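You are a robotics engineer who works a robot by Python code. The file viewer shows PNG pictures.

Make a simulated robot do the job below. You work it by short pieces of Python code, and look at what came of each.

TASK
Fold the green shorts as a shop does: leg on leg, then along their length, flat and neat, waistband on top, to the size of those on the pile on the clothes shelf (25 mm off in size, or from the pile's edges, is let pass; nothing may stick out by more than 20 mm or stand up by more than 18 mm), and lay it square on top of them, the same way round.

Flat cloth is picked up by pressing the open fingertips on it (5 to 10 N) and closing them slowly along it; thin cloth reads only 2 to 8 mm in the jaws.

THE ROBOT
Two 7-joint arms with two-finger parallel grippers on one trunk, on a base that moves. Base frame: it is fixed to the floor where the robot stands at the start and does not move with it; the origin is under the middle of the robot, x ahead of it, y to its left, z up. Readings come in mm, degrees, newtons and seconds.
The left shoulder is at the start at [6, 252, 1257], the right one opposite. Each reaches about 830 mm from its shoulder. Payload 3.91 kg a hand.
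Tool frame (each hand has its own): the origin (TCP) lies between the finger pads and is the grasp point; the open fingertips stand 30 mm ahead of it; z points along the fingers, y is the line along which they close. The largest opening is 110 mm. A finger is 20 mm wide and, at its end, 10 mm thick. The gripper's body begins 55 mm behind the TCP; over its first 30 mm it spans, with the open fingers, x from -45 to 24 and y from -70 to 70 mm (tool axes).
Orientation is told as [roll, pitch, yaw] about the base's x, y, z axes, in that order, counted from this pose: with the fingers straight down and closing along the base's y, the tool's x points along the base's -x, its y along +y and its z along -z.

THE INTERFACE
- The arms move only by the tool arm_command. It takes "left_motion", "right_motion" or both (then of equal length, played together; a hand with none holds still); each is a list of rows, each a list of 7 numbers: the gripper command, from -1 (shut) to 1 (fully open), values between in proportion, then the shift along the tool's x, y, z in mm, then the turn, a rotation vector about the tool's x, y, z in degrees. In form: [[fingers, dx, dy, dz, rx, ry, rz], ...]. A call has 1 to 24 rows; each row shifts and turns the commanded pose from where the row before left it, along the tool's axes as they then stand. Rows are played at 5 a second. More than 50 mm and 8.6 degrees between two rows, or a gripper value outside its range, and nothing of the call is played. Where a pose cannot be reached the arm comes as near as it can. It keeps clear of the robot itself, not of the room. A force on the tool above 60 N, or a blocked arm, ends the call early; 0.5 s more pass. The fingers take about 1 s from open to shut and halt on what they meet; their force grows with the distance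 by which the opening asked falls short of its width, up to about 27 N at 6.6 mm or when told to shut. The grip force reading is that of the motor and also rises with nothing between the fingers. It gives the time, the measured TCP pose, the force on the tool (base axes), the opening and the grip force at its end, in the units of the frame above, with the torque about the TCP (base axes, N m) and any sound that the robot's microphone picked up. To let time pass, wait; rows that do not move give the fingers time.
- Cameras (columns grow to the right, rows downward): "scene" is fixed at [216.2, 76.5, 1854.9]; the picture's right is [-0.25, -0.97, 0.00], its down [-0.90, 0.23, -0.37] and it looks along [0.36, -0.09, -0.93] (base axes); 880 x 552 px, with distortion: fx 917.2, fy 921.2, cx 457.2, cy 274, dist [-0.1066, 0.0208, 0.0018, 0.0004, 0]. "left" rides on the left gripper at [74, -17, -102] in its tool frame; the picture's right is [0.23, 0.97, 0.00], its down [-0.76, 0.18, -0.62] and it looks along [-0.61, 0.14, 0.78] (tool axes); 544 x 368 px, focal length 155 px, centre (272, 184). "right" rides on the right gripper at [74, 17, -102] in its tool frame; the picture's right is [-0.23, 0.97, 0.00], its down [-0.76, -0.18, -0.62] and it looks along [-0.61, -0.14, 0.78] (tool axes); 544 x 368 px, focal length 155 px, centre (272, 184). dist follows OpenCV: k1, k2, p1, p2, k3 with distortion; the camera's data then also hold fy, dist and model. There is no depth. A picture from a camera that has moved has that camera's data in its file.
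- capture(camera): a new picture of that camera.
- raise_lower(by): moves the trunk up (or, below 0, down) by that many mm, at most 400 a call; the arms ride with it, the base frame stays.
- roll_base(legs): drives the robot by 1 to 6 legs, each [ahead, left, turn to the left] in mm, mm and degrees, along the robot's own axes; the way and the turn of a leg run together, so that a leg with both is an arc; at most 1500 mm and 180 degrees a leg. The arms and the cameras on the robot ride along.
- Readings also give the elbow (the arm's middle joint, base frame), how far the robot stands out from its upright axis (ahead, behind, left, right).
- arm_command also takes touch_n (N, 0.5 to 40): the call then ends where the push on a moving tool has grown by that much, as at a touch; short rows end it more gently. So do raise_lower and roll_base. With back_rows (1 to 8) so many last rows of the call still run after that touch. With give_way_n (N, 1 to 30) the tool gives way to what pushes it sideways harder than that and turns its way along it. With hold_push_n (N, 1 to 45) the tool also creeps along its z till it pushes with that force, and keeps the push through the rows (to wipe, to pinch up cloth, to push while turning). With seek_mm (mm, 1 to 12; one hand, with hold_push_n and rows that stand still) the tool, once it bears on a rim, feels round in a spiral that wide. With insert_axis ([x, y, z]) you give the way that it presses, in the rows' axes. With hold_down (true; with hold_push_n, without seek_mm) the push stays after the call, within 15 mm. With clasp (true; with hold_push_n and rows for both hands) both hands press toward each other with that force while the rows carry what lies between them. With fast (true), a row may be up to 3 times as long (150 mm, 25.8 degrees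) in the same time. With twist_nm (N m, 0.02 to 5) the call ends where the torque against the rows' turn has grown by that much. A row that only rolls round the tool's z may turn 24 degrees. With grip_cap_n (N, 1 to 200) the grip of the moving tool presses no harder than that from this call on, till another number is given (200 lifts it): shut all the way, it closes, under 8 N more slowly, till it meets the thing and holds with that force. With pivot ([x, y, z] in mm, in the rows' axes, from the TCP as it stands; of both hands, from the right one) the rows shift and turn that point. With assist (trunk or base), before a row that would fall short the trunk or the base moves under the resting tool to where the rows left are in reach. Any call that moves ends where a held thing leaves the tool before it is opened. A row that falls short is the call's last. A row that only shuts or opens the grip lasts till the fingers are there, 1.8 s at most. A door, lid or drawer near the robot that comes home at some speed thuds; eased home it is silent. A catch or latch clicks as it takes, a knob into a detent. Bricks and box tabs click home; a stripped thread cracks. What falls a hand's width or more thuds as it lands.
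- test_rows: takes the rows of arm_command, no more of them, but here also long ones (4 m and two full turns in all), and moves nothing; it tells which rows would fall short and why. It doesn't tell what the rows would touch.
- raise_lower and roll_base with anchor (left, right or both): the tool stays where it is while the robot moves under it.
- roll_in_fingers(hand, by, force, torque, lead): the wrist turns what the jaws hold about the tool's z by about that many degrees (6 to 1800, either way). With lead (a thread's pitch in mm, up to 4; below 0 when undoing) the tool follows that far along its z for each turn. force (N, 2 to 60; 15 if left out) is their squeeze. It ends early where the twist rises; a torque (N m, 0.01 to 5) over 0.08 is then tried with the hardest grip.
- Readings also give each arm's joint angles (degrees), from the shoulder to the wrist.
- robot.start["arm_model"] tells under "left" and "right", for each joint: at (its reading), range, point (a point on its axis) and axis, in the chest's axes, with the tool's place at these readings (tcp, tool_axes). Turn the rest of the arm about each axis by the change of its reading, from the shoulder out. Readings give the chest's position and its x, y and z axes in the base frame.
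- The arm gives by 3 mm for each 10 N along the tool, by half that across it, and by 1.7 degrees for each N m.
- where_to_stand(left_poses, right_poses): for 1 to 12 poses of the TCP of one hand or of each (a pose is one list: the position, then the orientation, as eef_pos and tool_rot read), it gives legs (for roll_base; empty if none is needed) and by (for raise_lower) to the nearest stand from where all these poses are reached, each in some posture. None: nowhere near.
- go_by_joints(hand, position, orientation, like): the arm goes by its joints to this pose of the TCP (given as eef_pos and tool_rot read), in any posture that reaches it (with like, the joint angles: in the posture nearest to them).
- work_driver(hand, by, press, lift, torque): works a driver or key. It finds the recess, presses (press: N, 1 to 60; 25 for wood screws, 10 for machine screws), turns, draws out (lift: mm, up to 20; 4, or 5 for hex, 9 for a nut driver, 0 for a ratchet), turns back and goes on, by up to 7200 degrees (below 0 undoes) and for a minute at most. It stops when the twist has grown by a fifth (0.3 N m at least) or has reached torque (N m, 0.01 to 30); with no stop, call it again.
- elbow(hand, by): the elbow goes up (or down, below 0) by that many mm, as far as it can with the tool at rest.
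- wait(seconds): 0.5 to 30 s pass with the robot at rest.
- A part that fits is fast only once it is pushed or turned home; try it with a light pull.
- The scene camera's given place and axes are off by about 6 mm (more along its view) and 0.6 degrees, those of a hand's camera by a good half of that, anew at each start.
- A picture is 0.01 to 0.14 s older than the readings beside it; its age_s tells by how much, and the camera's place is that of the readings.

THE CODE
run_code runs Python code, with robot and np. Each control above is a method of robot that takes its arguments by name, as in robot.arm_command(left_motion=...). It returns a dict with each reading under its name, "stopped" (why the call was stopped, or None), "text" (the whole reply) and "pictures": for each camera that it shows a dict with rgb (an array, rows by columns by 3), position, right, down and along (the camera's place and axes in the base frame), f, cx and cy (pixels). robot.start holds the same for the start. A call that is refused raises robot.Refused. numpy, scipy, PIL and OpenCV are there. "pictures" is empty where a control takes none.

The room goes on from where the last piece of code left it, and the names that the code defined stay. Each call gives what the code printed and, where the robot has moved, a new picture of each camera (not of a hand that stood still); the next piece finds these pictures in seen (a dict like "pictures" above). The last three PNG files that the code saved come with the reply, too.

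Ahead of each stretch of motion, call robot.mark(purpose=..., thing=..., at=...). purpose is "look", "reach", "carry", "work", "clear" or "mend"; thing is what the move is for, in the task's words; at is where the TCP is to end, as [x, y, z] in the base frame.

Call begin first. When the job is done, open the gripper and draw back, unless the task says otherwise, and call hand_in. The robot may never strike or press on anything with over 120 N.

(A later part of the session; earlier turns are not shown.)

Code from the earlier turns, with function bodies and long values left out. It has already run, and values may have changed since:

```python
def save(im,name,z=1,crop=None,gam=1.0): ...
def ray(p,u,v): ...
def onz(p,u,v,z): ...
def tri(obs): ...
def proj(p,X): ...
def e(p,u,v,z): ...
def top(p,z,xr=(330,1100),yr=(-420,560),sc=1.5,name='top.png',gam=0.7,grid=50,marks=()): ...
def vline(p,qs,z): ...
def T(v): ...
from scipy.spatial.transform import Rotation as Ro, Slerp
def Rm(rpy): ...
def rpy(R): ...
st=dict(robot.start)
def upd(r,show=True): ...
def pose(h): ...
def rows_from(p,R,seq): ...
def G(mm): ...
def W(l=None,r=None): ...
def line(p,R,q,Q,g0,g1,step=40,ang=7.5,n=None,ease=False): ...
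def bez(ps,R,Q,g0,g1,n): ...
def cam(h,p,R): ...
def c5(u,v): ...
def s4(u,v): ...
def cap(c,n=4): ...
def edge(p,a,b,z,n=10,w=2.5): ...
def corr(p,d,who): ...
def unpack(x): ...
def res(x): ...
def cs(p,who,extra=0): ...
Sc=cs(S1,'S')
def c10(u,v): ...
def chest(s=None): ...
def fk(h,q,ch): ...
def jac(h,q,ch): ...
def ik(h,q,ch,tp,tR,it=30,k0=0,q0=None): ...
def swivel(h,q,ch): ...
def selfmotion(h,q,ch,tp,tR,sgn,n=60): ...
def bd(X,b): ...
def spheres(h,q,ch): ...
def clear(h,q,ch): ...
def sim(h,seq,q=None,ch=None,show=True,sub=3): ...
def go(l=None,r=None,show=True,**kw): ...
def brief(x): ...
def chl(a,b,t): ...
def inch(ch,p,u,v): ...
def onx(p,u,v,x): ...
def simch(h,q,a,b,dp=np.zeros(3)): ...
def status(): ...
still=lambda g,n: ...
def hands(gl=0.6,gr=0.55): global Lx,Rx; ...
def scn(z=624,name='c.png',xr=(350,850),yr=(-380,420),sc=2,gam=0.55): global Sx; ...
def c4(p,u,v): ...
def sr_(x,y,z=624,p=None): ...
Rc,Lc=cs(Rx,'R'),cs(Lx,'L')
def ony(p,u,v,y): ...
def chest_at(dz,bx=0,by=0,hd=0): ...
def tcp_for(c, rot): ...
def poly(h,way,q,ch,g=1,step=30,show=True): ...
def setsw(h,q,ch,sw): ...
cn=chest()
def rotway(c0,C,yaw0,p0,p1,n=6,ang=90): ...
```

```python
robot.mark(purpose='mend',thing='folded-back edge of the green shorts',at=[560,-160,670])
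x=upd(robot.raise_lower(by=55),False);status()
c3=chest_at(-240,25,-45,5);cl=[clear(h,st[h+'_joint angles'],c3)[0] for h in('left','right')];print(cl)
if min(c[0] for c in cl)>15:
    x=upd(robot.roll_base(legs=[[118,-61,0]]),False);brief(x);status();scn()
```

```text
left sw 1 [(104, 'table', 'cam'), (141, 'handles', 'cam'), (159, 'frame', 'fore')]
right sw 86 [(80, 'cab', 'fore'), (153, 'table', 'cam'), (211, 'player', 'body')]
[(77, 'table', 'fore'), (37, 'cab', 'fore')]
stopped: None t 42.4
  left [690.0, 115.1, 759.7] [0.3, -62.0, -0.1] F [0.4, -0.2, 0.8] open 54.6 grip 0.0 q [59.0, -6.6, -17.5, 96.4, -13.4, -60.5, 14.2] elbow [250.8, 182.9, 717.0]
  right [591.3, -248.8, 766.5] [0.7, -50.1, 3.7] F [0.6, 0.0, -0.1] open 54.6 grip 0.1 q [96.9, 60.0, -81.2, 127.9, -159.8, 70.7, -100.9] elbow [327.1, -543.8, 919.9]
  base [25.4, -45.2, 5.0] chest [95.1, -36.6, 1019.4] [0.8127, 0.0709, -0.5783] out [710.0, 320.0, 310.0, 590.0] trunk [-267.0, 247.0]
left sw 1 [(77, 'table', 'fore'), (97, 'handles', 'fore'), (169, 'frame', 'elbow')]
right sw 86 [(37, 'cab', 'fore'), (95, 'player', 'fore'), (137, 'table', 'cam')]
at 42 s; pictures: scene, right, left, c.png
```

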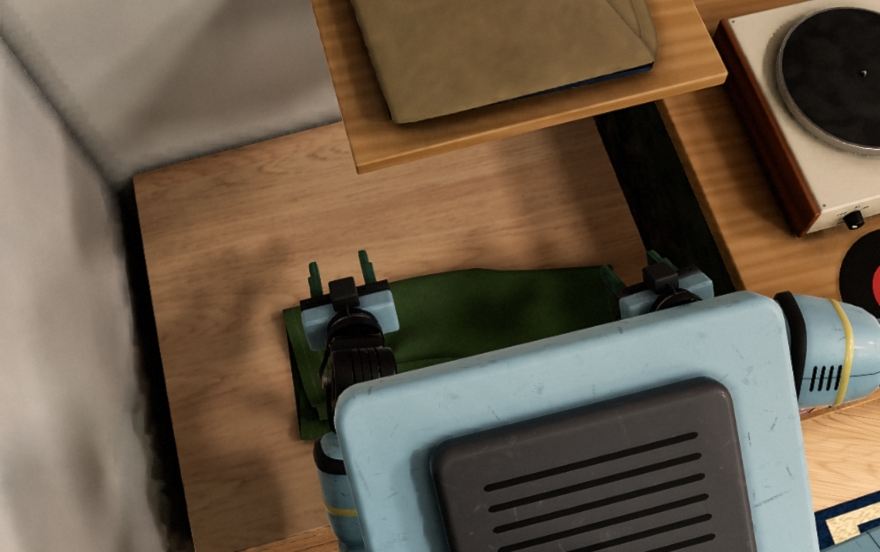

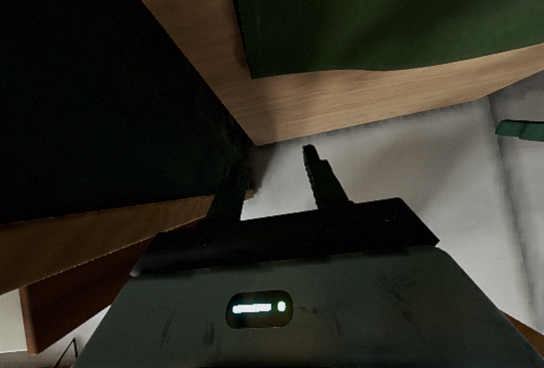

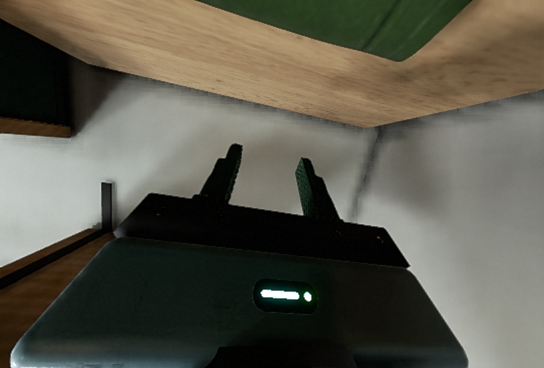

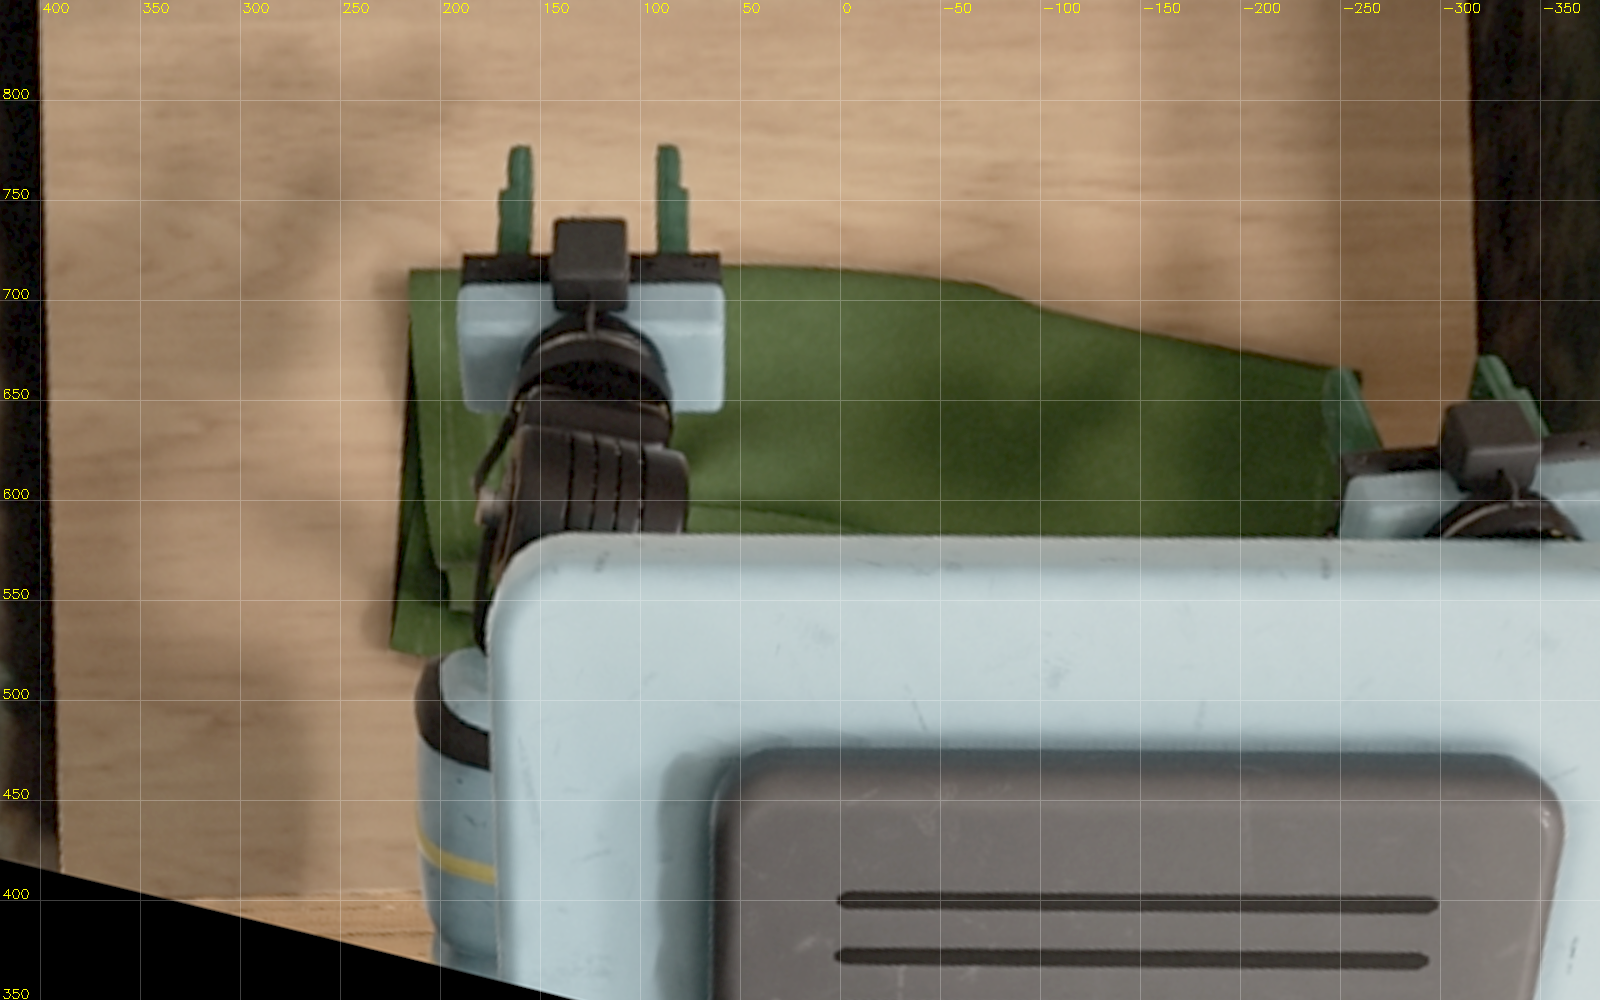

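```python
def seqof(h,way,g=1,step=30,start=None,n=None):
    p,R=start or pose(h);seq=[]
    for i,(c,rot) in enumerate(way):
        a,b=tcp_for(c,rot);seq+=line(p,R,a,b,g,g,step=step,n=None if n is None else n[i]);p,R=a,b
    return seq
def test(l=None,r=None):
    a={}
    if l is not None: a['left_motion']=rows_from(*pose('left'),l)
    if r is not None: a['right_motion']=rows_from(*pose('right'),r)
    t=robot.test_rows(**a)['text'];print(t);return 'every row' in t
pl,Rl=pose('left');pr,Rr_=pose('right')
a,QL=tcp_for([616,72,650],[0,0,0]);b,QR=tcp_for([564,-160,650],[0,0,-18])
sl=bez([pl,[625,75,760],a],Rl,QL,G(55),1,9);sr=bez([pr,[570,-170,760],b],Rr_,QR,G(55),1,9)
sl2=seqof('left',[([612,72,628],[0,0,0]),([540,72,628],[0,-3,-10]),([455,72,628],[0,-15,-20])],start=(a,QL),n=[1,4,4])
sr2=seqof('right',[([560,-160,628],[0,0,-18]),([480,-160,628],[0,-3,-12]),([390,-160,628],[0,-12,-5])],start=(b,QR),n=[1,4,4])
sim('left',sl);sim('left',sl+sl2);sim('right',sr);sim('right',sr+sr2);test(sl+sl2,sr+sr2)
```

```text
left err 0.0 q [  76.  -17.  -10.   68.   -7. -111.   11.] elbow [325. 133. 786.] sw -7 {}
left err 1.1 q [  41.   -8.  -23.  118.   -5. -111.   -4.] elbow [156. 161. 685.] sw -6 {}
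right err 0.0 q [  97.   34.  -76.   97. -113.   91.  -97.] elbow [ 407. -426.  878.] sw 74 {'cab': (13, 'elbow', 8), 'player': (63, 'fore', 6)}
right err 0.0 q [  88.   42.  -88.  135. -138.   96.  -80.] elbow [ 364. -465.  845.] sw 74 {'cab': (-19, 'fore', 17), 'player': (63, 'fore', 6)}
every row is in reach
at 42 s; pictures: scene
```

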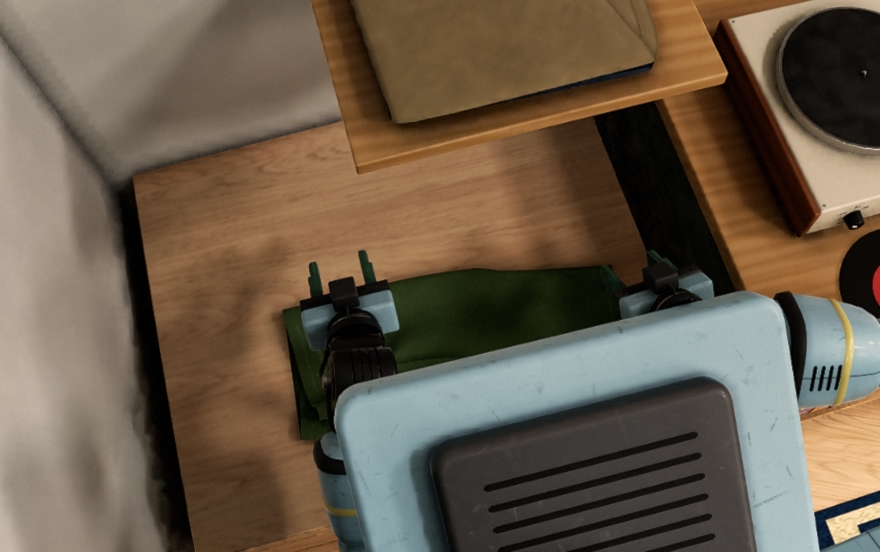

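```python
robot.mark(purpose='mend',thing='folded-back edge of the green shorts',at=b.tolist())
upd(robot.elbow(hand='right',by=110),False);status()
sim('right',sr);sim('right',sr+sr2)
if test(sl+sl2,sr+sr2):
    go(sl,sr);status();Lx=cap('left',2);Rx=cap('right',2)
    top(cs(Lx,'L'),632,xr=(400,750),yr=(-150,280),sc=3,name='a.png',gam=0.6,grid=25)
    top(cs(Rx,'R'),632,xr=(380,730),yr=(-330,100),sc=3,name='b.png',gam=0.6,grid=25)
```

```text
left sw 1 [(77, 'table', 'fore'), (97, 'handles', 'fore'), (169, 'frame', 'elbow')]
right sw 110 [(42, 'cab', 'body'), (90, 'player', 'fore'), (137, 'table', 'cam')]
right err 0.0 q [ 127.   32. -116.   97.  -92.   64.  -92.] elbow [ 443. -411. 1003.] sw 109 {'cab': (59, 'body', 0)}
right err 0.0 q [ 124.   33. -126.  135. -129.   72.  -57.] elbow [ 439. -419.  985.] sw 108 {'cab': (59, 'body', 0), 'player': (67, 'fore', 9)}
every row is in reach
stopped: None t 46.4
  left [615.8, 71.8, 680.1] [0.2, 0.3, -0.1] F [0.1, -0.1, 0.3] open 109.5 grip 0.0 q [76.8, -13.3, -15.9, 68.3, 0.8, -111.8, 15.8] elbow [330.9, 151.9, 784.8]
  right [562.9, -159.2, 680.5] [-0.1, 0.4, -18.1] F [-0.1, 0.0, 0.3] open 109.5 grip 0.1 q [125.1, 32.1, -113.7, 96.9, -92.8, 66.5, -91.7] elbow [441.9, -414.1, 995.0]
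  base [25.9, -45.4, 5.0] chest [95.3, -36.6, 1019.3] [0.8129, 0.0708, -0.5782] out [650.0, 320.0, 320.0, 480.0] trunk [-267.0, 247.0]
   ["left joints allow a turn about the tool's z of: [220.0, -40.0]", "right joints allow a turn about the tool's z of: [260.0, -80.0]"]
left sw 1 [(102, 'table', 'fore'), (119, 'shelf', 'wrist'), (127, 'handles', 'fore')]
right sw 107 [(68, 'player', 'fore'), (90, 'cab', 'fore'), (117, 'table', 'body')]
at 46 s; pictures: scene, right, left, a.png, b.png
```

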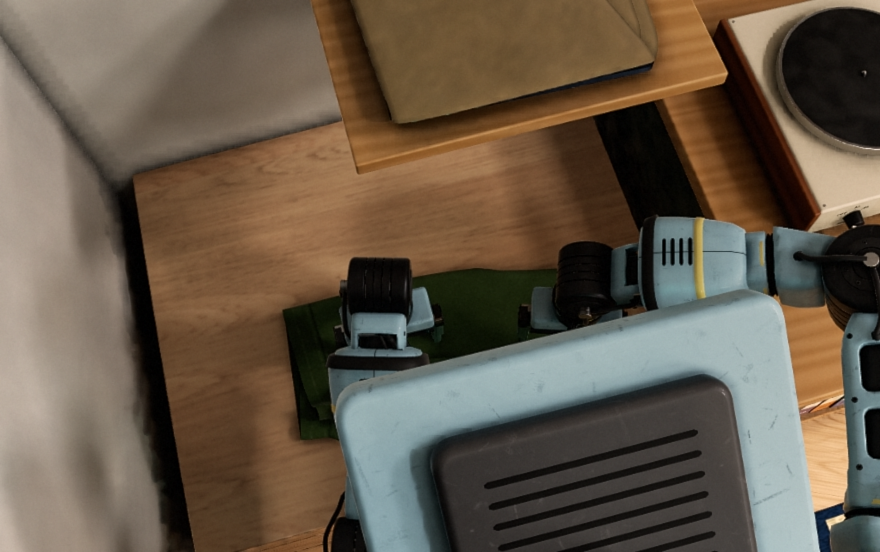

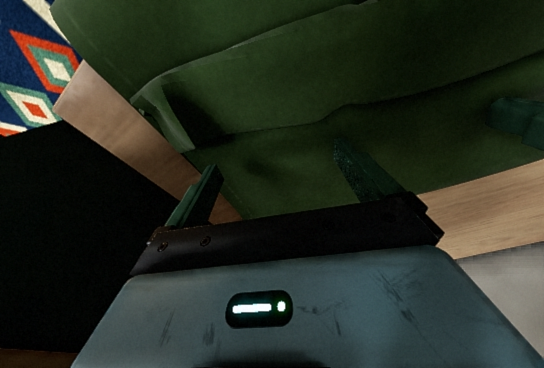

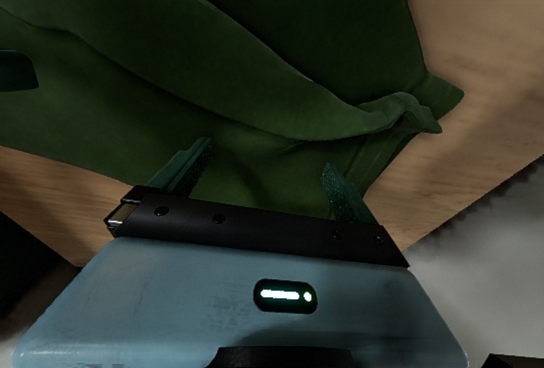

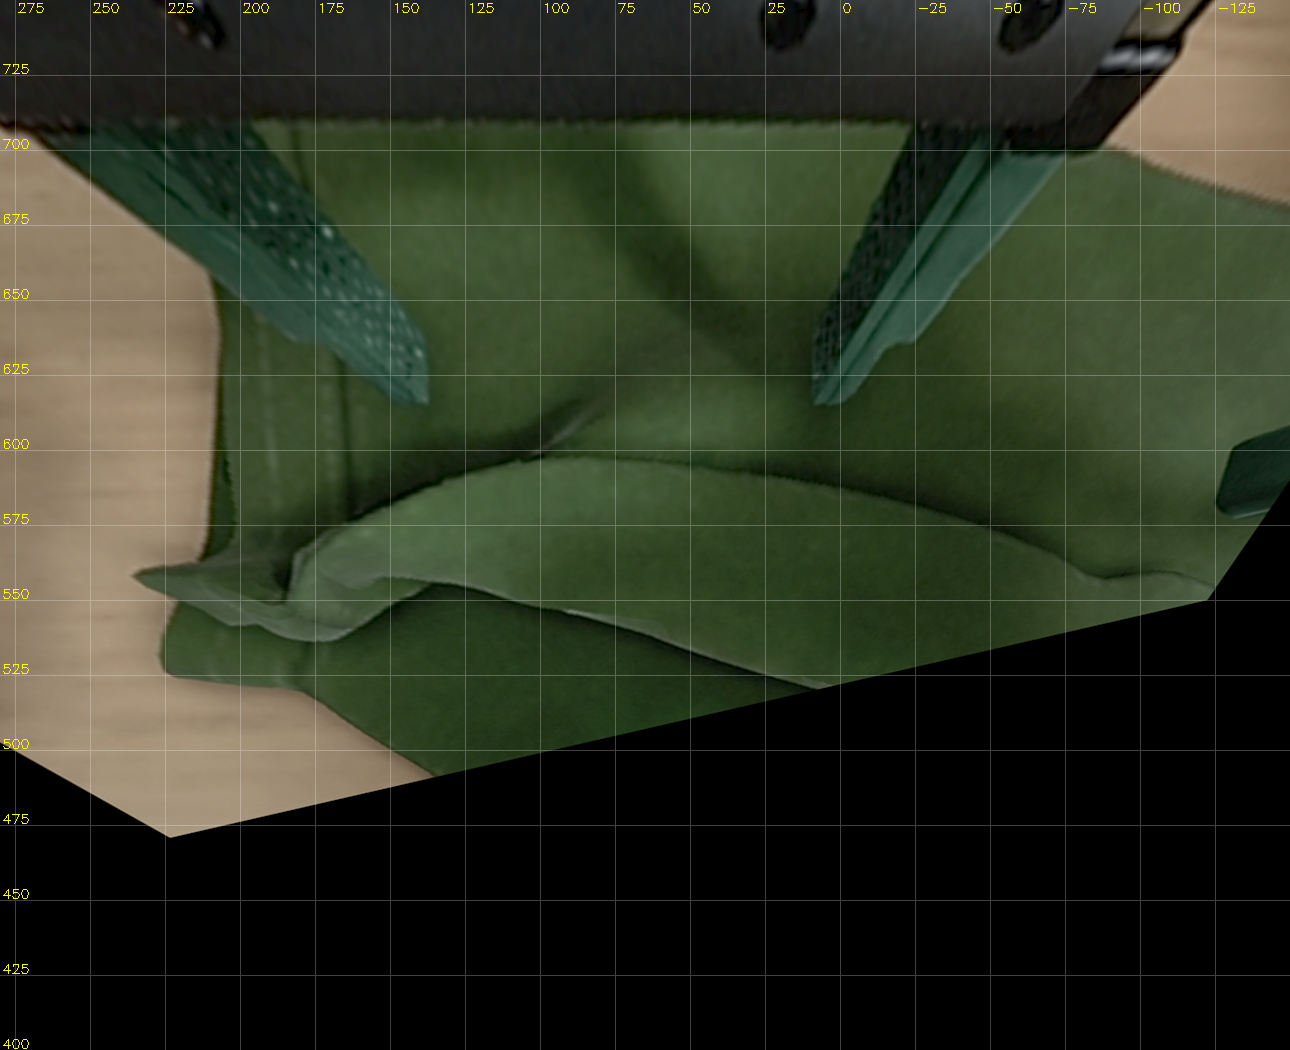

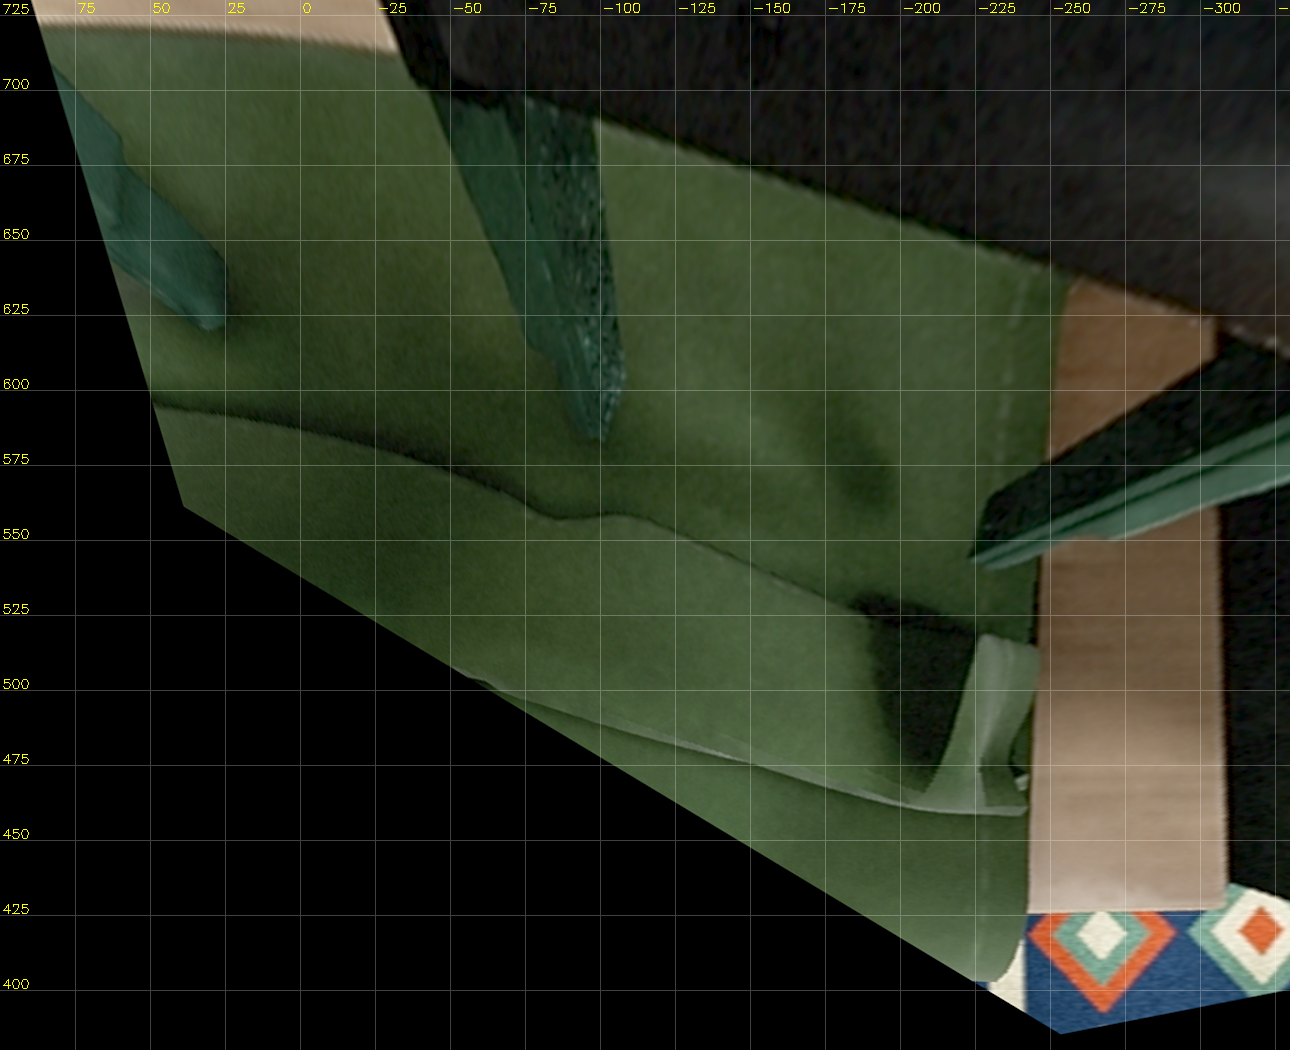

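```python
sl=seqof('left',[([613,72,628],[0,0,0]),([535,72,627.5],[0,-3,-10])],n=[2,5])
sr=seqof('right',[([558,-157,627.5],[0,0,-18]),([478,-157,627],[0,-2,-14])],n=[2,5])
robot.mark(purpose='mend',thing='folded-back edge of the green shorts',at=sr[-1][1].tolist())
go(sl,sr);status()
def both(z=632,xl=(380,750),yl=(-150,280),xr=(350,720),yr=(-330,100),sc=3):
    global Lx,Rx
    Lx=cap('left',2);Rx=cap('right',2)
    top(cs(Lx,'L'),z,xr=xl,yr=yl,sc=sc,name='a.png',gam=0.6,grid=25)
    top(cs(Rx,'R'),z,xr=xr,yr=yr,sc=sc,name='b.png',gam=0.6,grid=25)
both()
```

```text
stopped: None t 48.2
  left [537.9, 71.5, 656.9] [0.1, -3.4, -9.7] F [0.7, -0.1, 0.8] open 109.9 grip 0.0 q [64.2, -1.8, -30.1, 92.2, 12.9, -114.6, 19.1] elbow [274.0, 205.9, 729.0]
  right [479.8, -158.5, 656.6] [0.1, -2.2, -13.8] F [0.3, 0.4, 0.4] open 109.9 grip 0.3 q [124.3, 34.8, -118.8, 114.5, -106.4, 64.2, -77.0] elbow [434.9, -428.9, 988.1]
  base [25.9, -45.3, 5.0] chest [95.3, -36.5, 1019.5] [0.813, 0.0708, -0.578] out [570.0, 320.0, 320.0, 500.0] trunk [-267.0, 247.0]
   ["left joints allow a turn about the tool's z of: [230.0, -170.0]", "right joints allow a turn about the tool's z of: [260.0, -100.0]"]
left sw 13 [(75, 'table', 'fore'), (106, 'handles', 'fore'), (142, 'frame', 'elbow')]
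right sw 108 [(71, 'player', 'fore'), (75, 'cab', 'fore'), (93, 'table', 'body')]
at 48 s; pictures: scene, right, left, a.png, b.png
```

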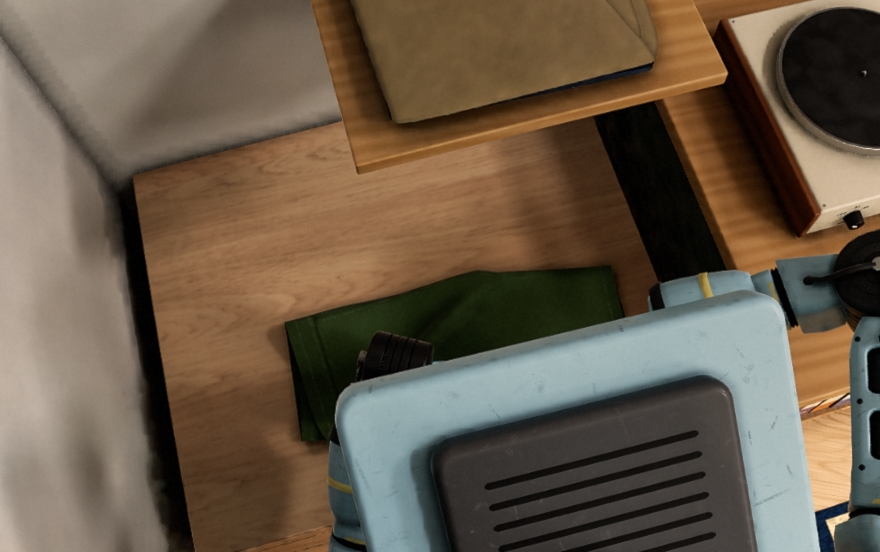

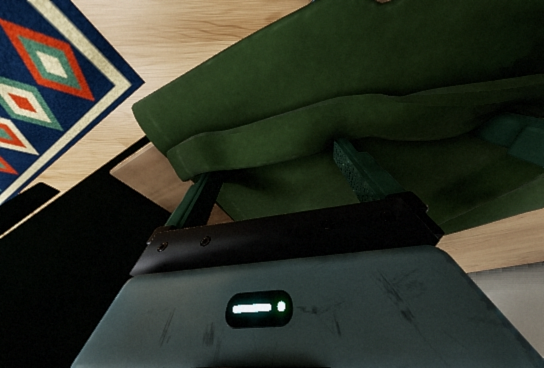

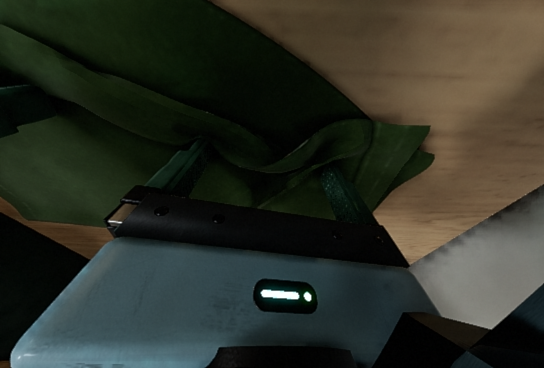

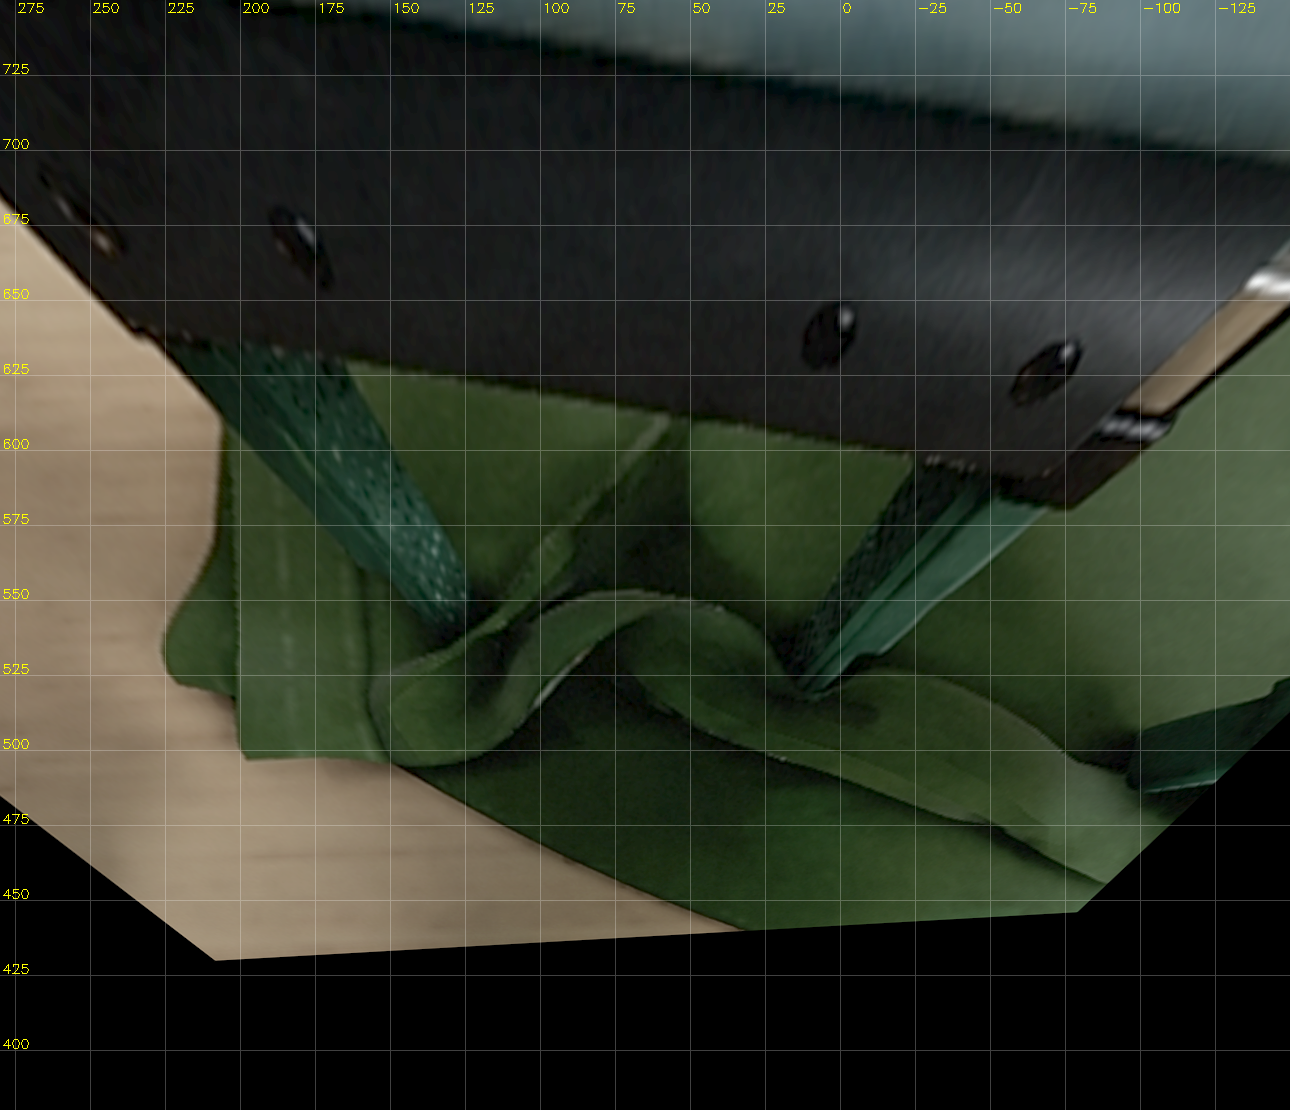

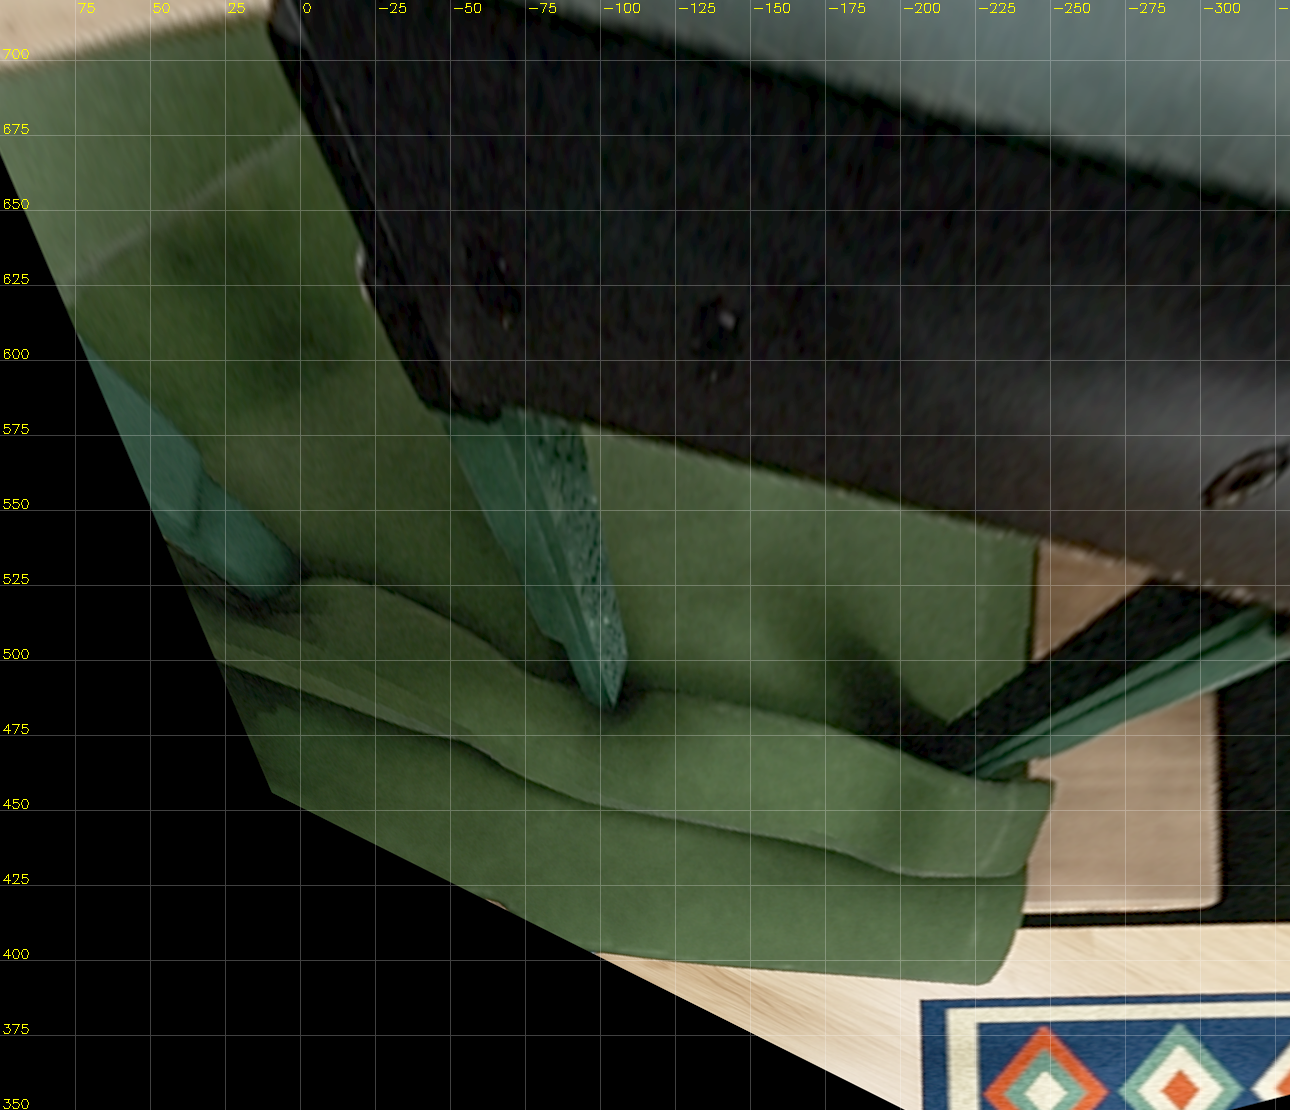

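```python
sl=seqof('left',[([535,72,637],[9,-3,-10]),([440,92,637],[9,-18,-15])],n=[2,6])
sr=seqof('right',[([450,-157,627],[0,-3,-12]),([378,-157,627],[0,-12,-5])],n=[2,6])
sim('left',sl);sim('right',sr)
if test(sl,sr):
    robot.mark(purpose='mend',thing='folded-back edge of the green shorts',at=sr[-1][1].tolist())
    go(sl,sr);status();both(xl=(350,700),xr=(330,680))
```

```text
left err 3.4 q [  60.   19.  -53.  123.   15. -112.   40.] elbow [232. 317. 723.] sw 35 {'frame': (48, 'elbow', 7)}
right err 0.0 q [ 122.   32. -124.  136. -131.   75.  -56.] elbow [ 439. -418.  972.] sw 105 {}
every row is in reach
stopped: None t 51.0
  left [438.7, 87.2, 669.1] [8.6, -17.8, -15.2] F [0.2, -0.3, 0.2] open 109.5 grip 0.1 q [59.5, 19.3, -52.7, 123.5, 15.1, -111.7, 39.8] elbow [229.8, 315.8, 721.1]
  right [381.0, -157.1, 657.5] [-0.1, -12.2, -4.9] F [0.4, 0.0, 0.3] open 109.5 grip 0.0 q [121.7, 32.1, -124.5, 136.0, -130.8, 74.8, -55.8] elbow [439.1, -416.0, 972.0]
  base [25.9, -45.4, 5.0] chest [95.3, -36.6, 1019.2] [0.8128, 0.0708, -0.5783] out [460.0, 320.0, 410.0, 480.0] trunk [-267.0, 247.0]
   ["left joints allow a turn about the tool's z of: [290.0, -120.0]", "right joints allow a turn about the tool's z of: [280.0, -130.0]"]
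left sw 35 [(50, 'frame', 'elbow'), (89, 'lwall', 'elbow'), (92, 'table', 'body')]
right sw 105 [(70, 'cab', 'fore'), (70, 'player', 'elbow'), (100, 'table', 'body')]
at 51 s; pictures: scene, right, left, a.png, b.png
```

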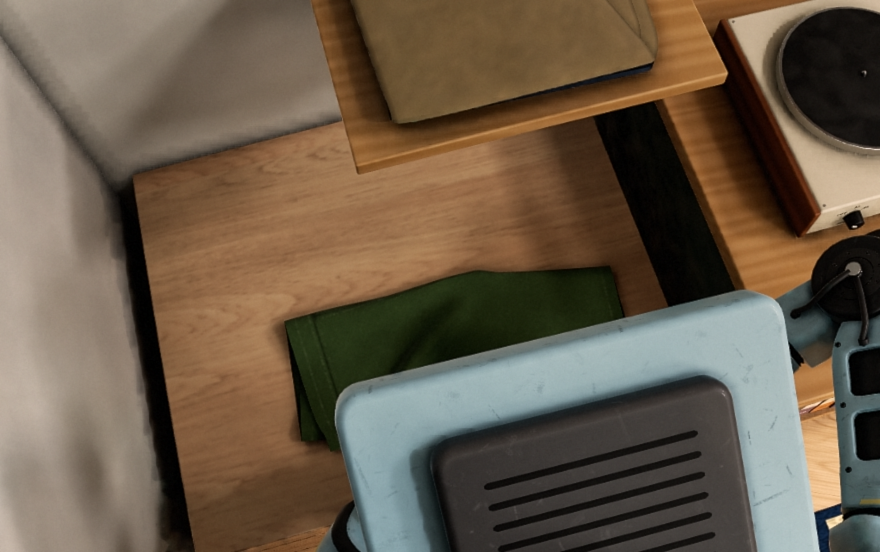

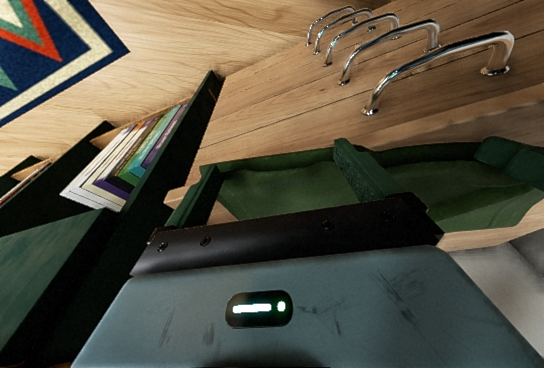

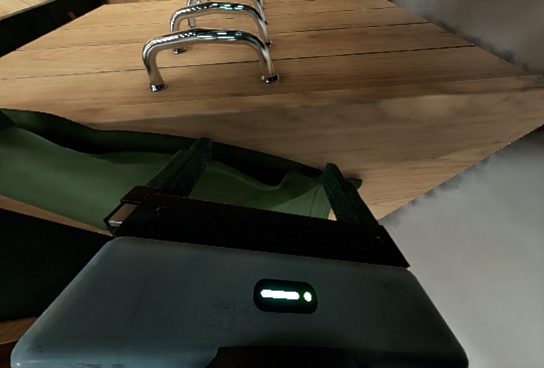

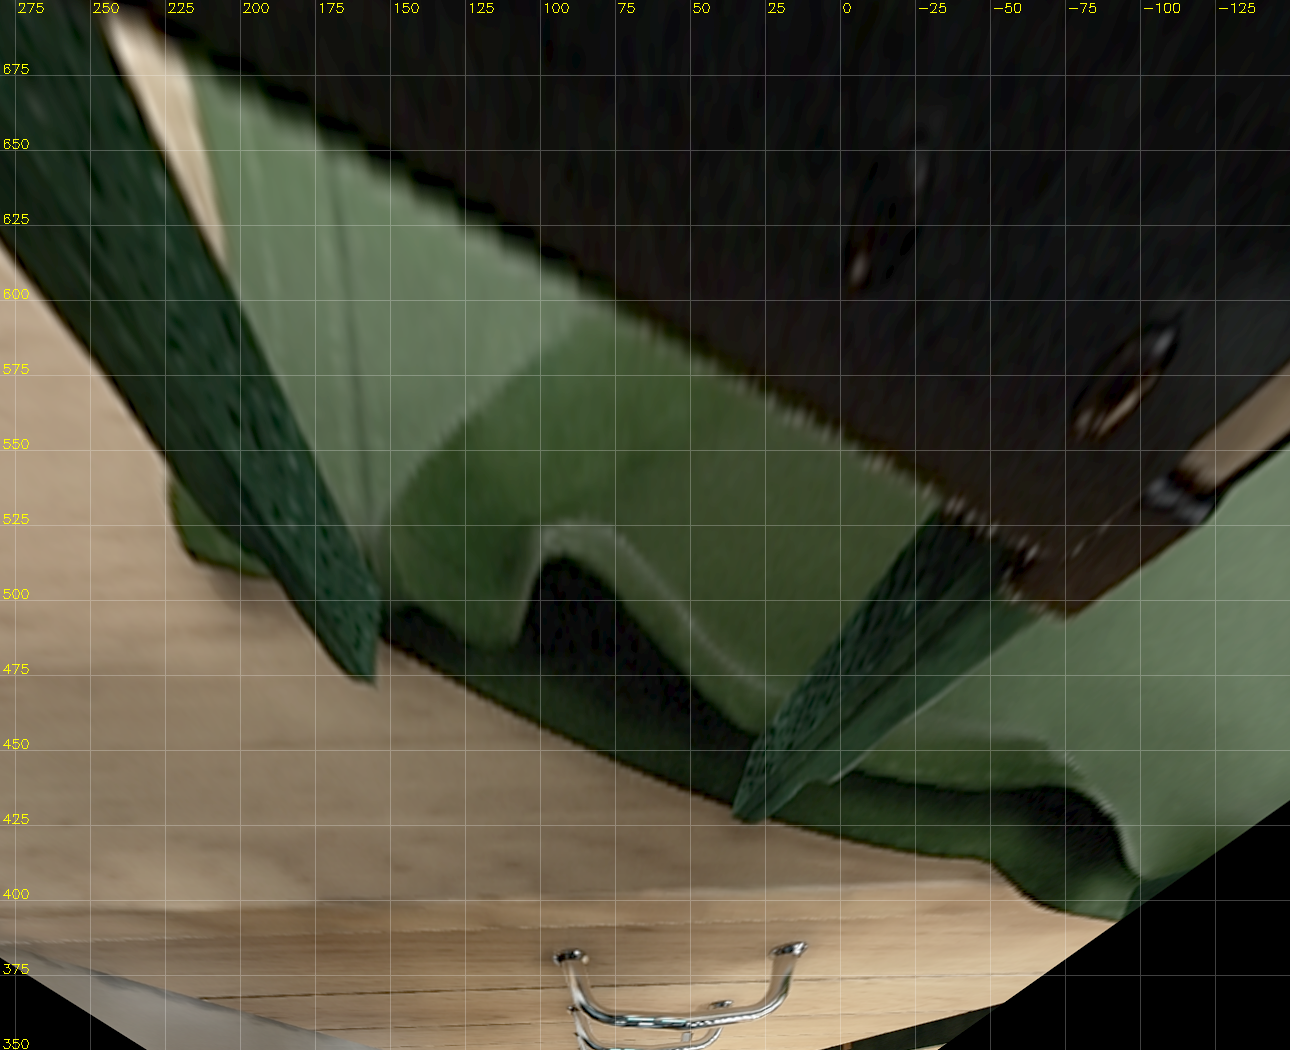

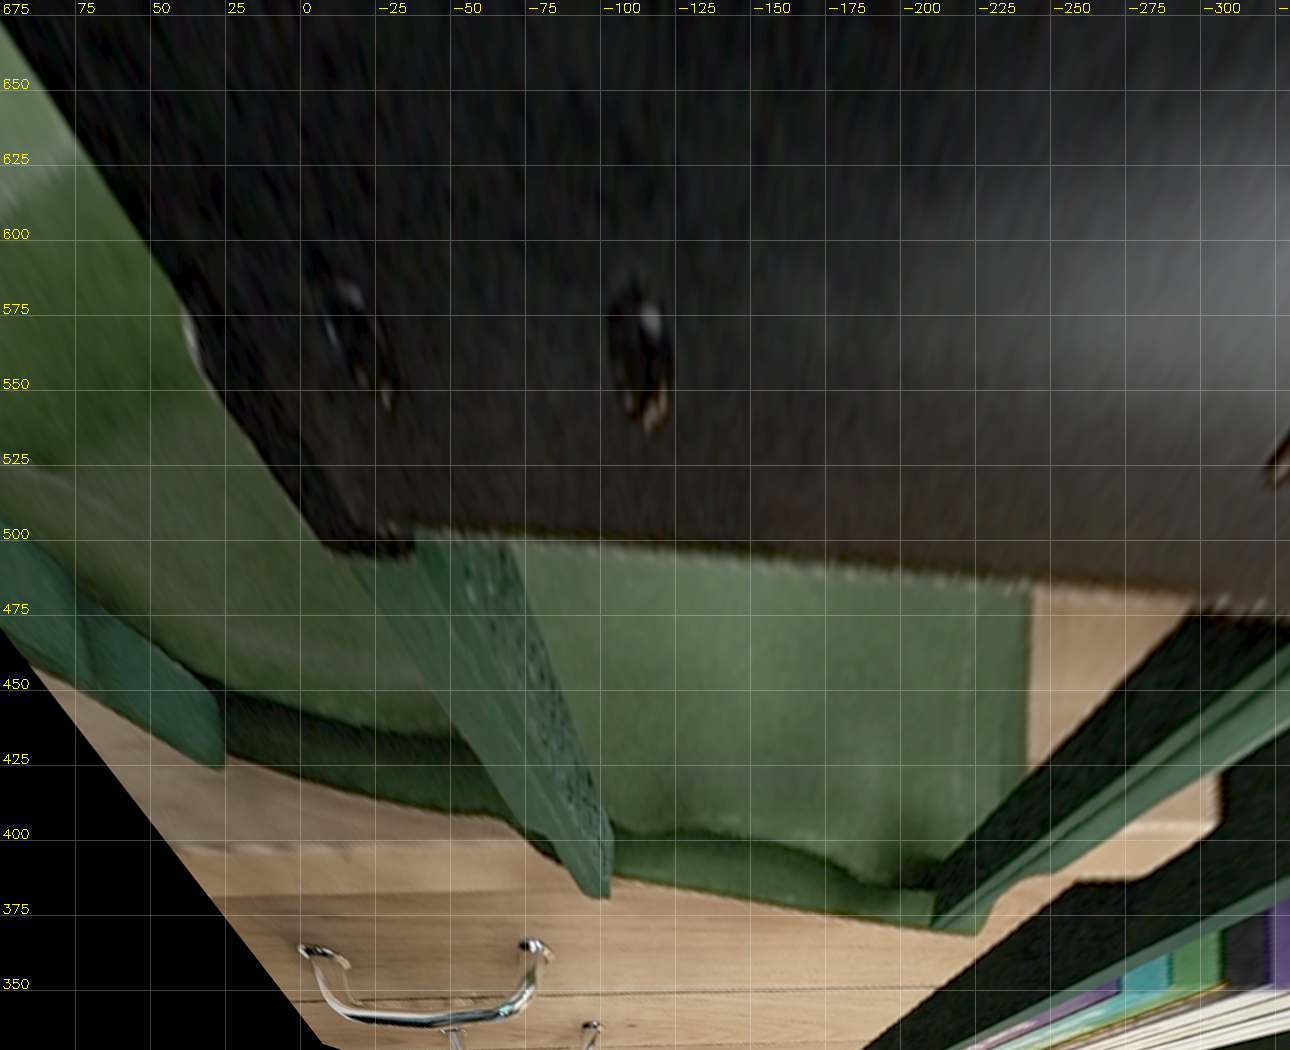

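```python
save(Lx['rgb'],'c.png',4,crop=(0,90,400,240),gam=0.55)
pl,Rl=pose('left');pr,Rr_=pose('right')
sl=bez([pl,[435,100,740],[520,135,765]],Rl,Rm([0,-12,-5]),1,G(60),6)
sr=bez([pr,[378,-157,740],[505,-150,770]],Rr_,Rm([0,-8,-5]),1,G(60),6)
sim('left',sl);sim('right',sr)
if test(sl,sr):
    robot.mark(purpose='reach',thing='green shorts',at=sl[-1][1].tolist())
    go(sl,sr);status();both(z=629,xl=(360,760),xr=(360,760),yl=(-200,280),yr=(-330,150))
```

```text
left err 1.3 q [  81.   24.  -45.  113.   46. -114.   48.] elbow [316. 354. 804.] sw 46 {'frame': (-6, 'elbow', 3), 'lwall': (9, 'elbow', 5)}
right err 0.0 q [ 137.   36. -113.  119.  -98.   72.  -86.] elbow [ 428. -436. 1055.] sw 107 {}
every row is in reach
stopped: stopped in row 6 (left hand): the arm was blocked; the commanded pose is now the measured one t 52.7
  left [494.8, 124.0, 755.0] [1.8, -13.5, -6.7] F [-0.3, 0.0, 0.3] open 59.8 grip 0.0 q [82.0, 27.4, -52.4, 118.8, 46.7, -111.6, 53.9] elbow [313.1, 368.0, 810.9]
  right [471.8, -151.7, 760.8] [0.2, -8.8, -4.9] F [0.5, 0.0, 0.1] open 59.8 grip 0.0 q [136.7, 37.1, -114.2, 126.4, -102.2, 72.0, -79.3] elbow [426.9, -440.0, 1050.9]
  base [25.9, -45.3, 5.0] chest [95.4, -36.6, 1019.2] [0.8127, 0.0708, -0.5783] out [520.0, 320.0, 460.0, 500.0] trunk [-267.0, 247.0]
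   ["left joints allow a turn about the tool's z of: [250.0, -120.0]", "right joints allow a turn about the tool's z of: [270.0, -90.0]", 'the left forearm leant on something, up to 19 N', 'stops so far: 1', 'stopped in row 6 (left hand): the arm was blocked; the commanded pose is now the measured one']
left sw 51 [(-20, 'frame', 'elbow'), (-3, 'lwall', 'elbow'), (140, 'table', 'elbow')]
right sw 107 [(122, 'player', 'fore'), (148, 'cab', 'body'), (171, 'shelf', 'fore')]
at 53 s; pictures: scene, right, left, c.png, a.png, b.png
```

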